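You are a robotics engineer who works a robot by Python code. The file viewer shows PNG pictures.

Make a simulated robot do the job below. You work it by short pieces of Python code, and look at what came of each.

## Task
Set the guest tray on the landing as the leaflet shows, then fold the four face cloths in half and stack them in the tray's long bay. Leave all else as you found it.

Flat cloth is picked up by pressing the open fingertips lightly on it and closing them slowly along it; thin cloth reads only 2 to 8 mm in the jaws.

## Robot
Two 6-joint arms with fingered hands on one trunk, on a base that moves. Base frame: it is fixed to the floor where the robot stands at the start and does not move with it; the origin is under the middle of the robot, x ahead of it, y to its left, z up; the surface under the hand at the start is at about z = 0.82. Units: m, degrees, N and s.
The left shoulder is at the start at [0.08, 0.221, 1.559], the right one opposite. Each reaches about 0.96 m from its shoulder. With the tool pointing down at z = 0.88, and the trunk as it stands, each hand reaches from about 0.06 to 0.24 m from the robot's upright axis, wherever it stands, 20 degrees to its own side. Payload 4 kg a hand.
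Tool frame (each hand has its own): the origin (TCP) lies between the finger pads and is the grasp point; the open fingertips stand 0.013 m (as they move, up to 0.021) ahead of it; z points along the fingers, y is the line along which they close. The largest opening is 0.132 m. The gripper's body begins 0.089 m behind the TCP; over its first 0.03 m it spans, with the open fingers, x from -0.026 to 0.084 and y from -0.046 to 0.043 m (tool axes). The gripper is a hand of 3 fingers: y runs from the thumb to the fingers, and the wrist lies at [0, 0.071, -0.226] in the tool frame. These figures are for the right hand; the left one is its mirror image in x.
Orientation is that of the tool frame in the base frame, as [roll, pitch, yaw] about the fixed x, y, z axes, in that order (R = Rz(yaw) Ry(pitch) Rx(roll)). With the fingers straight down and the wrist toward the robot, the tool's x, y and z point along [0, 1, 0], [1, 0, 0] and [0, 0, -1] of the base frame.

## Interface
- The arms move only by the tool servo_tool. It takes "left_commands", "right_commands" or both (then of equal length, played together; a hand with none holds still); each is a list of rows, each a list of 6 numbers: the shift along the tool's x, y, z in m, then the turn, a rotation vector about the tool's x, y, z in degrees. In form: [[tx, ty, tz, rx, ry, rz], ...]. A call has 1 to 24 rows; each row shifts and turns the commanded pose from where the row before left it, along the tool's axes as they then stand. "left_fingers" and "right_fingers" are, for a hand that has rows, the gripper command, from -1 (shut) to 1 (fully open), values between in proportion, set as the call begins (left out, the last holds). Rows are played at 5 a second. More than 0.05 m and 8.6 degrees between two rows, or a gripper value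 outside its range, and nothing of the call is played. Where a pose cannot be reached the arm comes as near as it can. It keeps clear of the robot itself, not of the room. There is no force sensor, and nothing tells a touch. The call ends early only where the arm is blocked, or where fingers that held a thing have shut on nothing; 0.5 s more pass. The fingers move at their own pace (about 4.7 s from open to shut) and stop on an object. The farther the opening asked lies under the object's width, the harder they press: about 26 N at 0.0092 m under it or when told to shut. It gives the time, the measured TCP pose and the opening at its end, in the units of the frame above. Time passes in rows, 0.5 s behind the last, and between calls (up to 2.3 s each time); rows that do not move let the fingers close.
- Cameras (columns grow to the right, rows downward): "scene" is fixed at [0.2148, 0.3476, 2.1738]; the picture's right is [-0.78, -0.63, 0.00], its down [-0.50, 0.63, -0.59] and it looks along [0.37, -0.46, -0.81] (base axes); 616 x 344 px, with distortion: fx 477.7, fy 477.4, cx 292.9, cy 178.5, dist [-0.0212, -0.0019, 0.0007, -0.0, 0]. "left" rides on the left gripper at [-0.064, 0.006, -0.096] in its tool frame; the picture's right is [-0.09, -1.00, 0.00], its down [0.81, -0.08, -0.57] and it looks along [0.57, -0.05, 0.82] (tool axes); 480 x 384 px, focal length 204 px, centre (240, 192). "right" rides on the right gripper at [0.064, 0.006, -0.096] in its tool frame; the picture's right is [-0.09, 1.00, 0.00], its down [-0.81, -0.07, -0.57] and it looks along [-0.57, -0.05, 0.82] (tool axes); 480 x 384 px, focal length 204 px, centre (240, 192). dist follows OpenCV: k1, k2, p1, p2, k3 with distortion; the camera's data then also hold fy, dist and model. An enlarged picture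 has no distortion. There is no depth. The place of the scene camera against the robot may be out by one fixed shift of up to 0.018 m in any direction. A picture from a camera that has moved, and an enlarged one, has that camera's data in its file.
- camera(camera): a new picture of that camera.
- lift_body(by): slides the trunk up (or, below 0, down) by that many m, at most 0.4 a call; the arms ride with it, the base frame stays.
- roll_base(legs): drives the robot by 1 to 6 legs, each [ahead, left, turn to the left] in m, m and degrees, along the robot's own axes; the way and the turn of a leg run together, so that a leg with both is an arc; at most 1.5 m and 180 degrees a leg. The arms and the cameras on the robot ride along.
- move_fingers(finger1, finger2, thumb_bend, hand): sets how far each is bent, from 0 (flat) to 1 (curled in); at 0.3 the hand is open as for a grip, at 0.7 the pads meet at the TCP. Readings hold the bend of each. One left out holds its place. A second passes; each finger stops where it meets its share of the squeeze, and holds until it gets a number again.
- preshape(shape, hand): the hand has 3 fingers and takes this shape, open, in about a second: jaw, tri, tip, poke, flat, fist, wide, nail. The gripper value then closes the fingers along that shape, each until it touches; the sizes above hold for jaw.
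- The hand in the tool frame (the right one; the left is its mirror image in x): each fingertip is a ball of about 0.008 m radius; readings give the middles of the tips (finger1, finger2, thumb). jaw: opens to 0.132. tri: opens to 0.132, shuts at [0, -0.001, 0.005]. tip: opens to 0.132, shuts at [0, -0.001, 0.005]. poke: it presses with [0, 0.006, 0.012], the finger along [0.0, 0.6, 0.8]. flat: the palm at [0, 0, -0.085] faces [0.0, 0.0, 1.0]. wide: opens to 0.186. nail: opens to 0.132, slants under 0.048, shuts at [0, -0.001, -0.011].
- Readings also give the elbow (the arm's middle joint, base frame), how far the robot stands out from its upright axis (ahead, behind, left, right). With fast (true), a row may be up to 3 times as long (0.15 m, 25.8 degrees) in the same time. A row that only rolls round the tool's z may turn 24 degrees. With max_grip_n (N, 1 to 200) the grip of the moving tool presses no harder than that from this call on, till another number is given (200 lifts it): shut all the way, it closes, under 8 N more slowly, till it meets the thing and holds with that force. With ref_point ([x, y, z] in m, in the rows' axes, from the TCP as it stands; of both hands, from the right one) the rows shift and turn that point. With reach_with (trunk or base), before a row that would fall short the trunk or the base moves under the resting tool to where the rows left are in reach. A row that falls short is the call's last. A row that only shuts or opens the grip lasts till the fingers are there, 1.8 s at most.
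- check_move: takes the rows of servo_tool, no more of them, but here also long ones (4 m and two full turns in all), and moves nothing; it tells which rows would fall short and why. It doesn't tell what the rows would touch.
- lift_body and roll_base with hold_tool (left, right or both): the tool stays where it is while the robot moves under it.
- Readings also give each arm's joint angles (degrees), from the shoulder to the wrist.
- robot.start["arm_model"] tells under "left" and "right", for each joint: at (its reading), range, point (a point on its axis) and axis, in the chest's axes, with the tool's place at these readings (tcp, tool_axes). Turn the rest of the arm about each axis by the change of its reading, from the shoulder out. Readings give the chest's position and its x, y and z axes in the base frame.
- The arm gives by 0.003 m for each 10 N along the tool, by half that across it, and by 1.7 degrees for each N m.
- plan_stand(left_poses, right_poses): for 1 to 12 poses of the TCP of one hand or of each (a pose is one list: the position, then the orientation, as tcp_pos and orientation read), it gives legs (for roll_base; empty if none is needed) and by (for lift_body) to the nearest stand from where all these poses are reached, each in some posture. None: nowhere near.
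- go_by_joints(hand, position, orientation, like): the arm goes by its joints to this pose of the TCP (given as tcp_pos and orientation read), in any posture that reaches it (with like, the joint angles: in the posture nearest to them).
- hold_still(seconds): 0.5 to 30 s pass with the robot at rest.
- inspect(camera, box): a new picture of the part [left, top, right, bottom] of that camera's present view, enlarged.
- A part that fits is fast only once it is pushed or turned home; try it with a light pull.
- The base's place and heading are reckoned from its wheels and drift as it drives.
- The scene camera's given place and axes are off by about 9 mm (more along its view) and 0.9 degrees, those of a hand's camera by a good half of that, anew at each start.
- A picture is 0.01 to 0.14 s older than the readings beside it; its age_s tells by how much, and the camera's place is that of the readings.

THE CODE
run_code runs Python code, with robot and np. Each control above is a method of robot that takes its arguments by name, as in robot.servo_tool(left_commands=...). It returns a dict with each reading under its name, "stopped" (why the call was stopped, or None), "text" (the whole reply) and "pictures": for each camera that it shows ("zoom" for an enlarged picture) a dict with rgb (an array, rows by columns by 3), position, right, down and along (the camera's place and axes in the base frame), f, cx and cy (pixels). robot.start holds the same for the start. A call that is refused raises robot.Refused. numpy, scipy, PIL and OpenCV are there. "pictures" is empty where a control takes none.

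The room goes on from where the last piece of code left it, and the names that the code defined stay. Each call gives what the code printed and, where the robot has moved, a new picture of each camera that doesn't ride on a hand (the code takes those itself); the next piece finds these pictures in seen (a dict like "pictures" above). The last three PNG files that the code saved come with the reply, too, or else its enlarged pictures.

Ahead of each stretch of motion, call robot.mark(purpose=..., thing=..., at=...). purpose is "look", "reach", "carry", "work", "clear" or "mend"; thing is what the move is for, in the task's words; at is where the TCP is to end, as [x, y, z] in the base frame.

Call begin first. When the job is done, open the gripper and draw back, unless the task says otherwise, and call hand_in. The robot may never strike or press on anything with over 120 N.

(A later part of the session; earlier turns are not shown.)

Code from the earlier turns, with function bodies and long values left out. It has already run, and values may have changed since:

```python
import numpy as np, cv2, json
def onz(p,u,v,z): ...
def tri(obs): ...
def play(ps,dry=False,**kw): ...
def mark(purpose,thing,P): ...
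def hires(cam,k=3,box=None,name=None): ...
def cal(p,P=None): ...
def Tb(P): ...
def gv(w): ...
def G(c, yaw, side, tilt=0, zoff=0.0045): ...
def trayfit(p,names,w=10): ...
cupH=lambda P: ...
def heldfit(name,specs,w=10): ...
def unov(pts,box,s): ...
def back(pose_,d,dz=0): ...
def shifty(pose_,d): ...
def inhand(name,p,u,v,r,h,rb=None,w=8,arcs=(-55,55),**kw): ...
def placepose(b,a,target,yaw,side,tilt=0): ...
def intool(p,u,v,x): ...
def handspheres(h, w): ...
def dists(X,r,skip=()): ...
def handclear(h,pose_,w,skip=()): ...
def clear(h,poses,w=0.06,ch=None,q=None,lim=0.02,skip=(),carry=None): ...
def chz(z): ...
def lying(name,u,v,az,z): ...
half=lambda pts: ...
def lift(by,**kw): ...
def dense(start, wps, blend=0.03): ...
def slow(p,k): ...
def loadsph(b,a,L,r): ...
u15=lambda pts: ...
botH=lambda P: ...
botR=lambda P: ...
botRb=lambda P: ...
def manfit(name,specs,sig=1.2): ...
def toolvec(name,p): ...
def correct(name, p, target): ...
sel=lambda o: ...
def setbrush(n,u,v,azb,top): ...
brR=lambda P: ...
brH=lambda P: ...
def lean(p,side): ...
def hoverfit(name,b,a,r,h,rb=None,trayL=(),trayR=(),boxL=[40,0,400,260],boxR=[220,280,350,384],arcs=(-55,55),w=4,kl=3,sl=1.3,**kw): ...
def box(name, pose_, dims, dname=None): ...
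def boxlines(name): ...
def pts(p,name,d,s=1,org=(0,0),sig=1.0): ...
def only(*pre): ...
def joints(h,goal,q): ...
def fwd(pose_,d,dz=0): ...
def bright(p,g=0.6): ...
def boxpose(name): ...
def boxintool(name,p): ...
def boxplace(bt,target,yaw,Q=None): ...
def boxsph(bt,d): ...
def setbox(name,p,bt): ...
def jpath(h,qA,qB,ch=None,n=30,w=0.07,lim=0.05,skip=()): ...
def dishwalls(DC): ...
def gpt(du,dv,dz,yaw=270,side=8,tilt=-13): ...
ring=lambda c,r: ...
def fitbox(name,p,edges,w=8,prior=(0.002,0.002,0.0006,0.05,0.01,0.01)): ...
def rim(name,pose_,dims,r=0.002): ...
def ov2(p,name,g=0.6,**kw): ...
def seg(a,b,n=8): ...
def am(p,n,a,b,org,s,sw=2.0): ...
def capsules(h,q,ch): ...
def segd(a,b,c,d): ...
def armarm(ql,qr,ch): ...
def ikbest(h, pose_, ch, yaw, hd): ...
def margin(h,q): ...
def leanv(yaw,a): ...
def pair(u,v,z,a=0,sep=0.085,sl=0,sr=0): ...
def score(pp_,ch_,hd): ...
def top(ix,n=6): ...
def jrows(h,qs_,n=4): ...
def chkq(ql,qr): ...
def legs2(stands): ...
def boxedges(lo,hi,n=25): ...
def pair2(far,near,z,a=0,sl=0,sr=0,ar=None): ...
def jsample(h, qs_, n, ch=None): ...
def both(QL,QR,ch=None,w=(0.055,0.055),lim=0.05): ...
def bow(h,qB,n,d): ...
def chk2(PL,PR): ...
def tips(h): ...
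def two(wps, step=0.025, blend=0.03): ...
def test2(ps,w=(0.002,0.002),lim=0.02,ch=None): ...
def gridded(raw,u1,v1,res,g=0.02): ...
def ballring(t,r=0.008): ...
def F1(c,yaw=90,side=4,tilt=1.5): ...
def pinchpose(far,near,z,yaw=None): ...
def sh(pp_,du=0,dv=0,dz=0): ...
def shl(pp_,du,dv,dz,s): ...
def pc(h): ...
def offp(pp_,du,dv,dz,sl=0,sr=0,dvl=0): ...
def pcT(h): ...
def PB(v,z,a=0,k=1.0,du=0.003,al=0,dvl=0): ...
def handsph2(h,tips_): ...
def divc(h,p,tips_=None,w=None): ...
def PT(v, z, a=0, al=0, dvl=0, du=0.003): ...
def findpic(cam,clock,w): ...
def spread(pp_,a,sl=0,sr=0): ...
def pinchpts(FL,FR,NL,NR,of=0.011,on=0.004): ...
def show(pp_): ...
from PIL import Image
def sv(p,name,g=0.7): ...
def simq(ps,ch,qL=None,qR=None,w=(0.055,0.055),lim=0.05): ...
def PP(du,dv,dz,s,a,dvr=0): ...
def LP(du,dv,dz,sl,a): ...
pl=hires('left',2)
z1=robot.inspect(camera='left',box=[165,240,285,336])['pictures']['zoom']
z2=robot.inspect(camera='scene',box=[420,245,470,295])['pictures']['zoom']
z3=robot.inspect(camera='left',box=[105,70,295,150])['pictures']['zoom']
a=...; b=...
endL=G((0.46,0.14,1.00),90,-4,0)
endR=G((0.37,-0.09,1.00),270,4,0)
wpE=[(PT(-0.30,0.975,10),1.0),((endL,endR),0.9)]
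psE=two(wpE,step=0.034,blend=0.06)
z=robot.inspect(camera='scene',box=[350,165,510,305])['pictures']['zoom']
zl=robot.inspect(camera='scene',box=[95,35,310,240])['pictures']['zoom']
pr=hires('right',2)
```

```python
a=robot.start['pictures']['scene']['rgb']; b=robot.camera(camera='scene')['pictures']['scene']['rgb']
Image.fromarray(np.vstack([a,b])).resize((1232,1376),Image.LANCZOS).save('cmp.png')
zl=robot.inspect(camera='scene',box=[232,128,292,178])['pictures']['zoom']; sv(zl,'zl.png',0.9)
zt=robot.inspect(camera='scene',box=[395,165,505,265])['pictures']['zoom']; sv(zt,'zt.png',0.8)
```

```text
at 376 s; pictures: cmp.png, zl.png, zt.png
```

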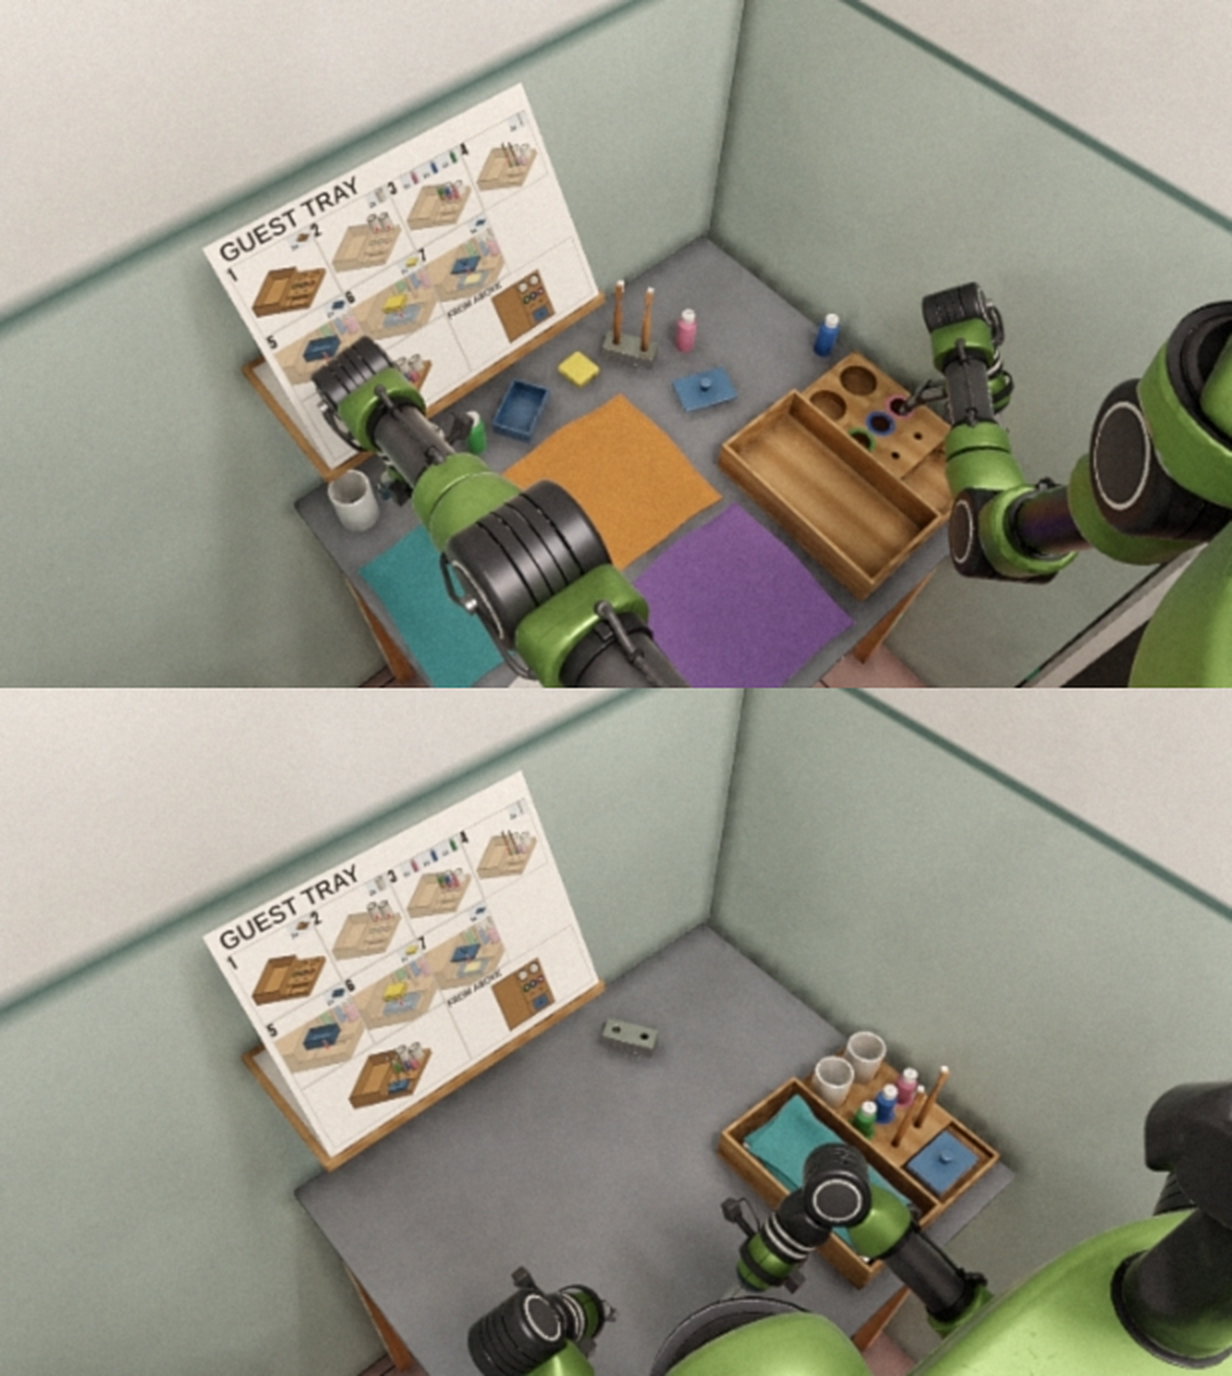

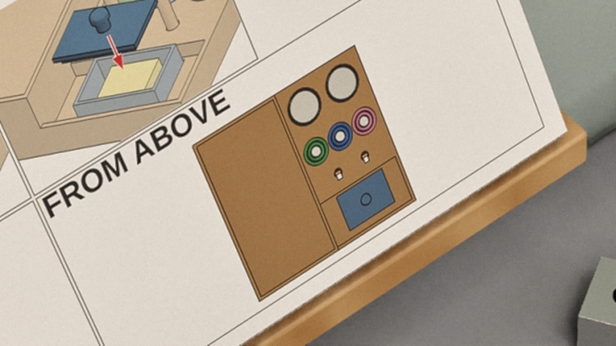

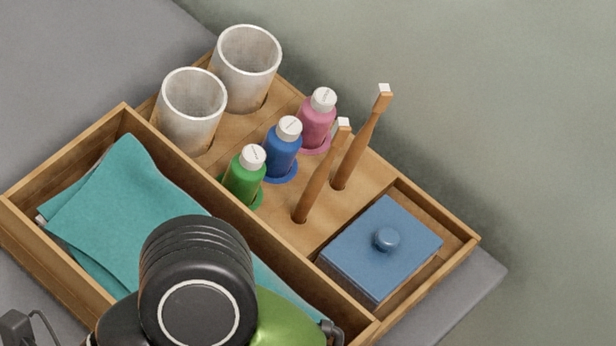

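Request:
hand_in()

```text
Handed in.
```

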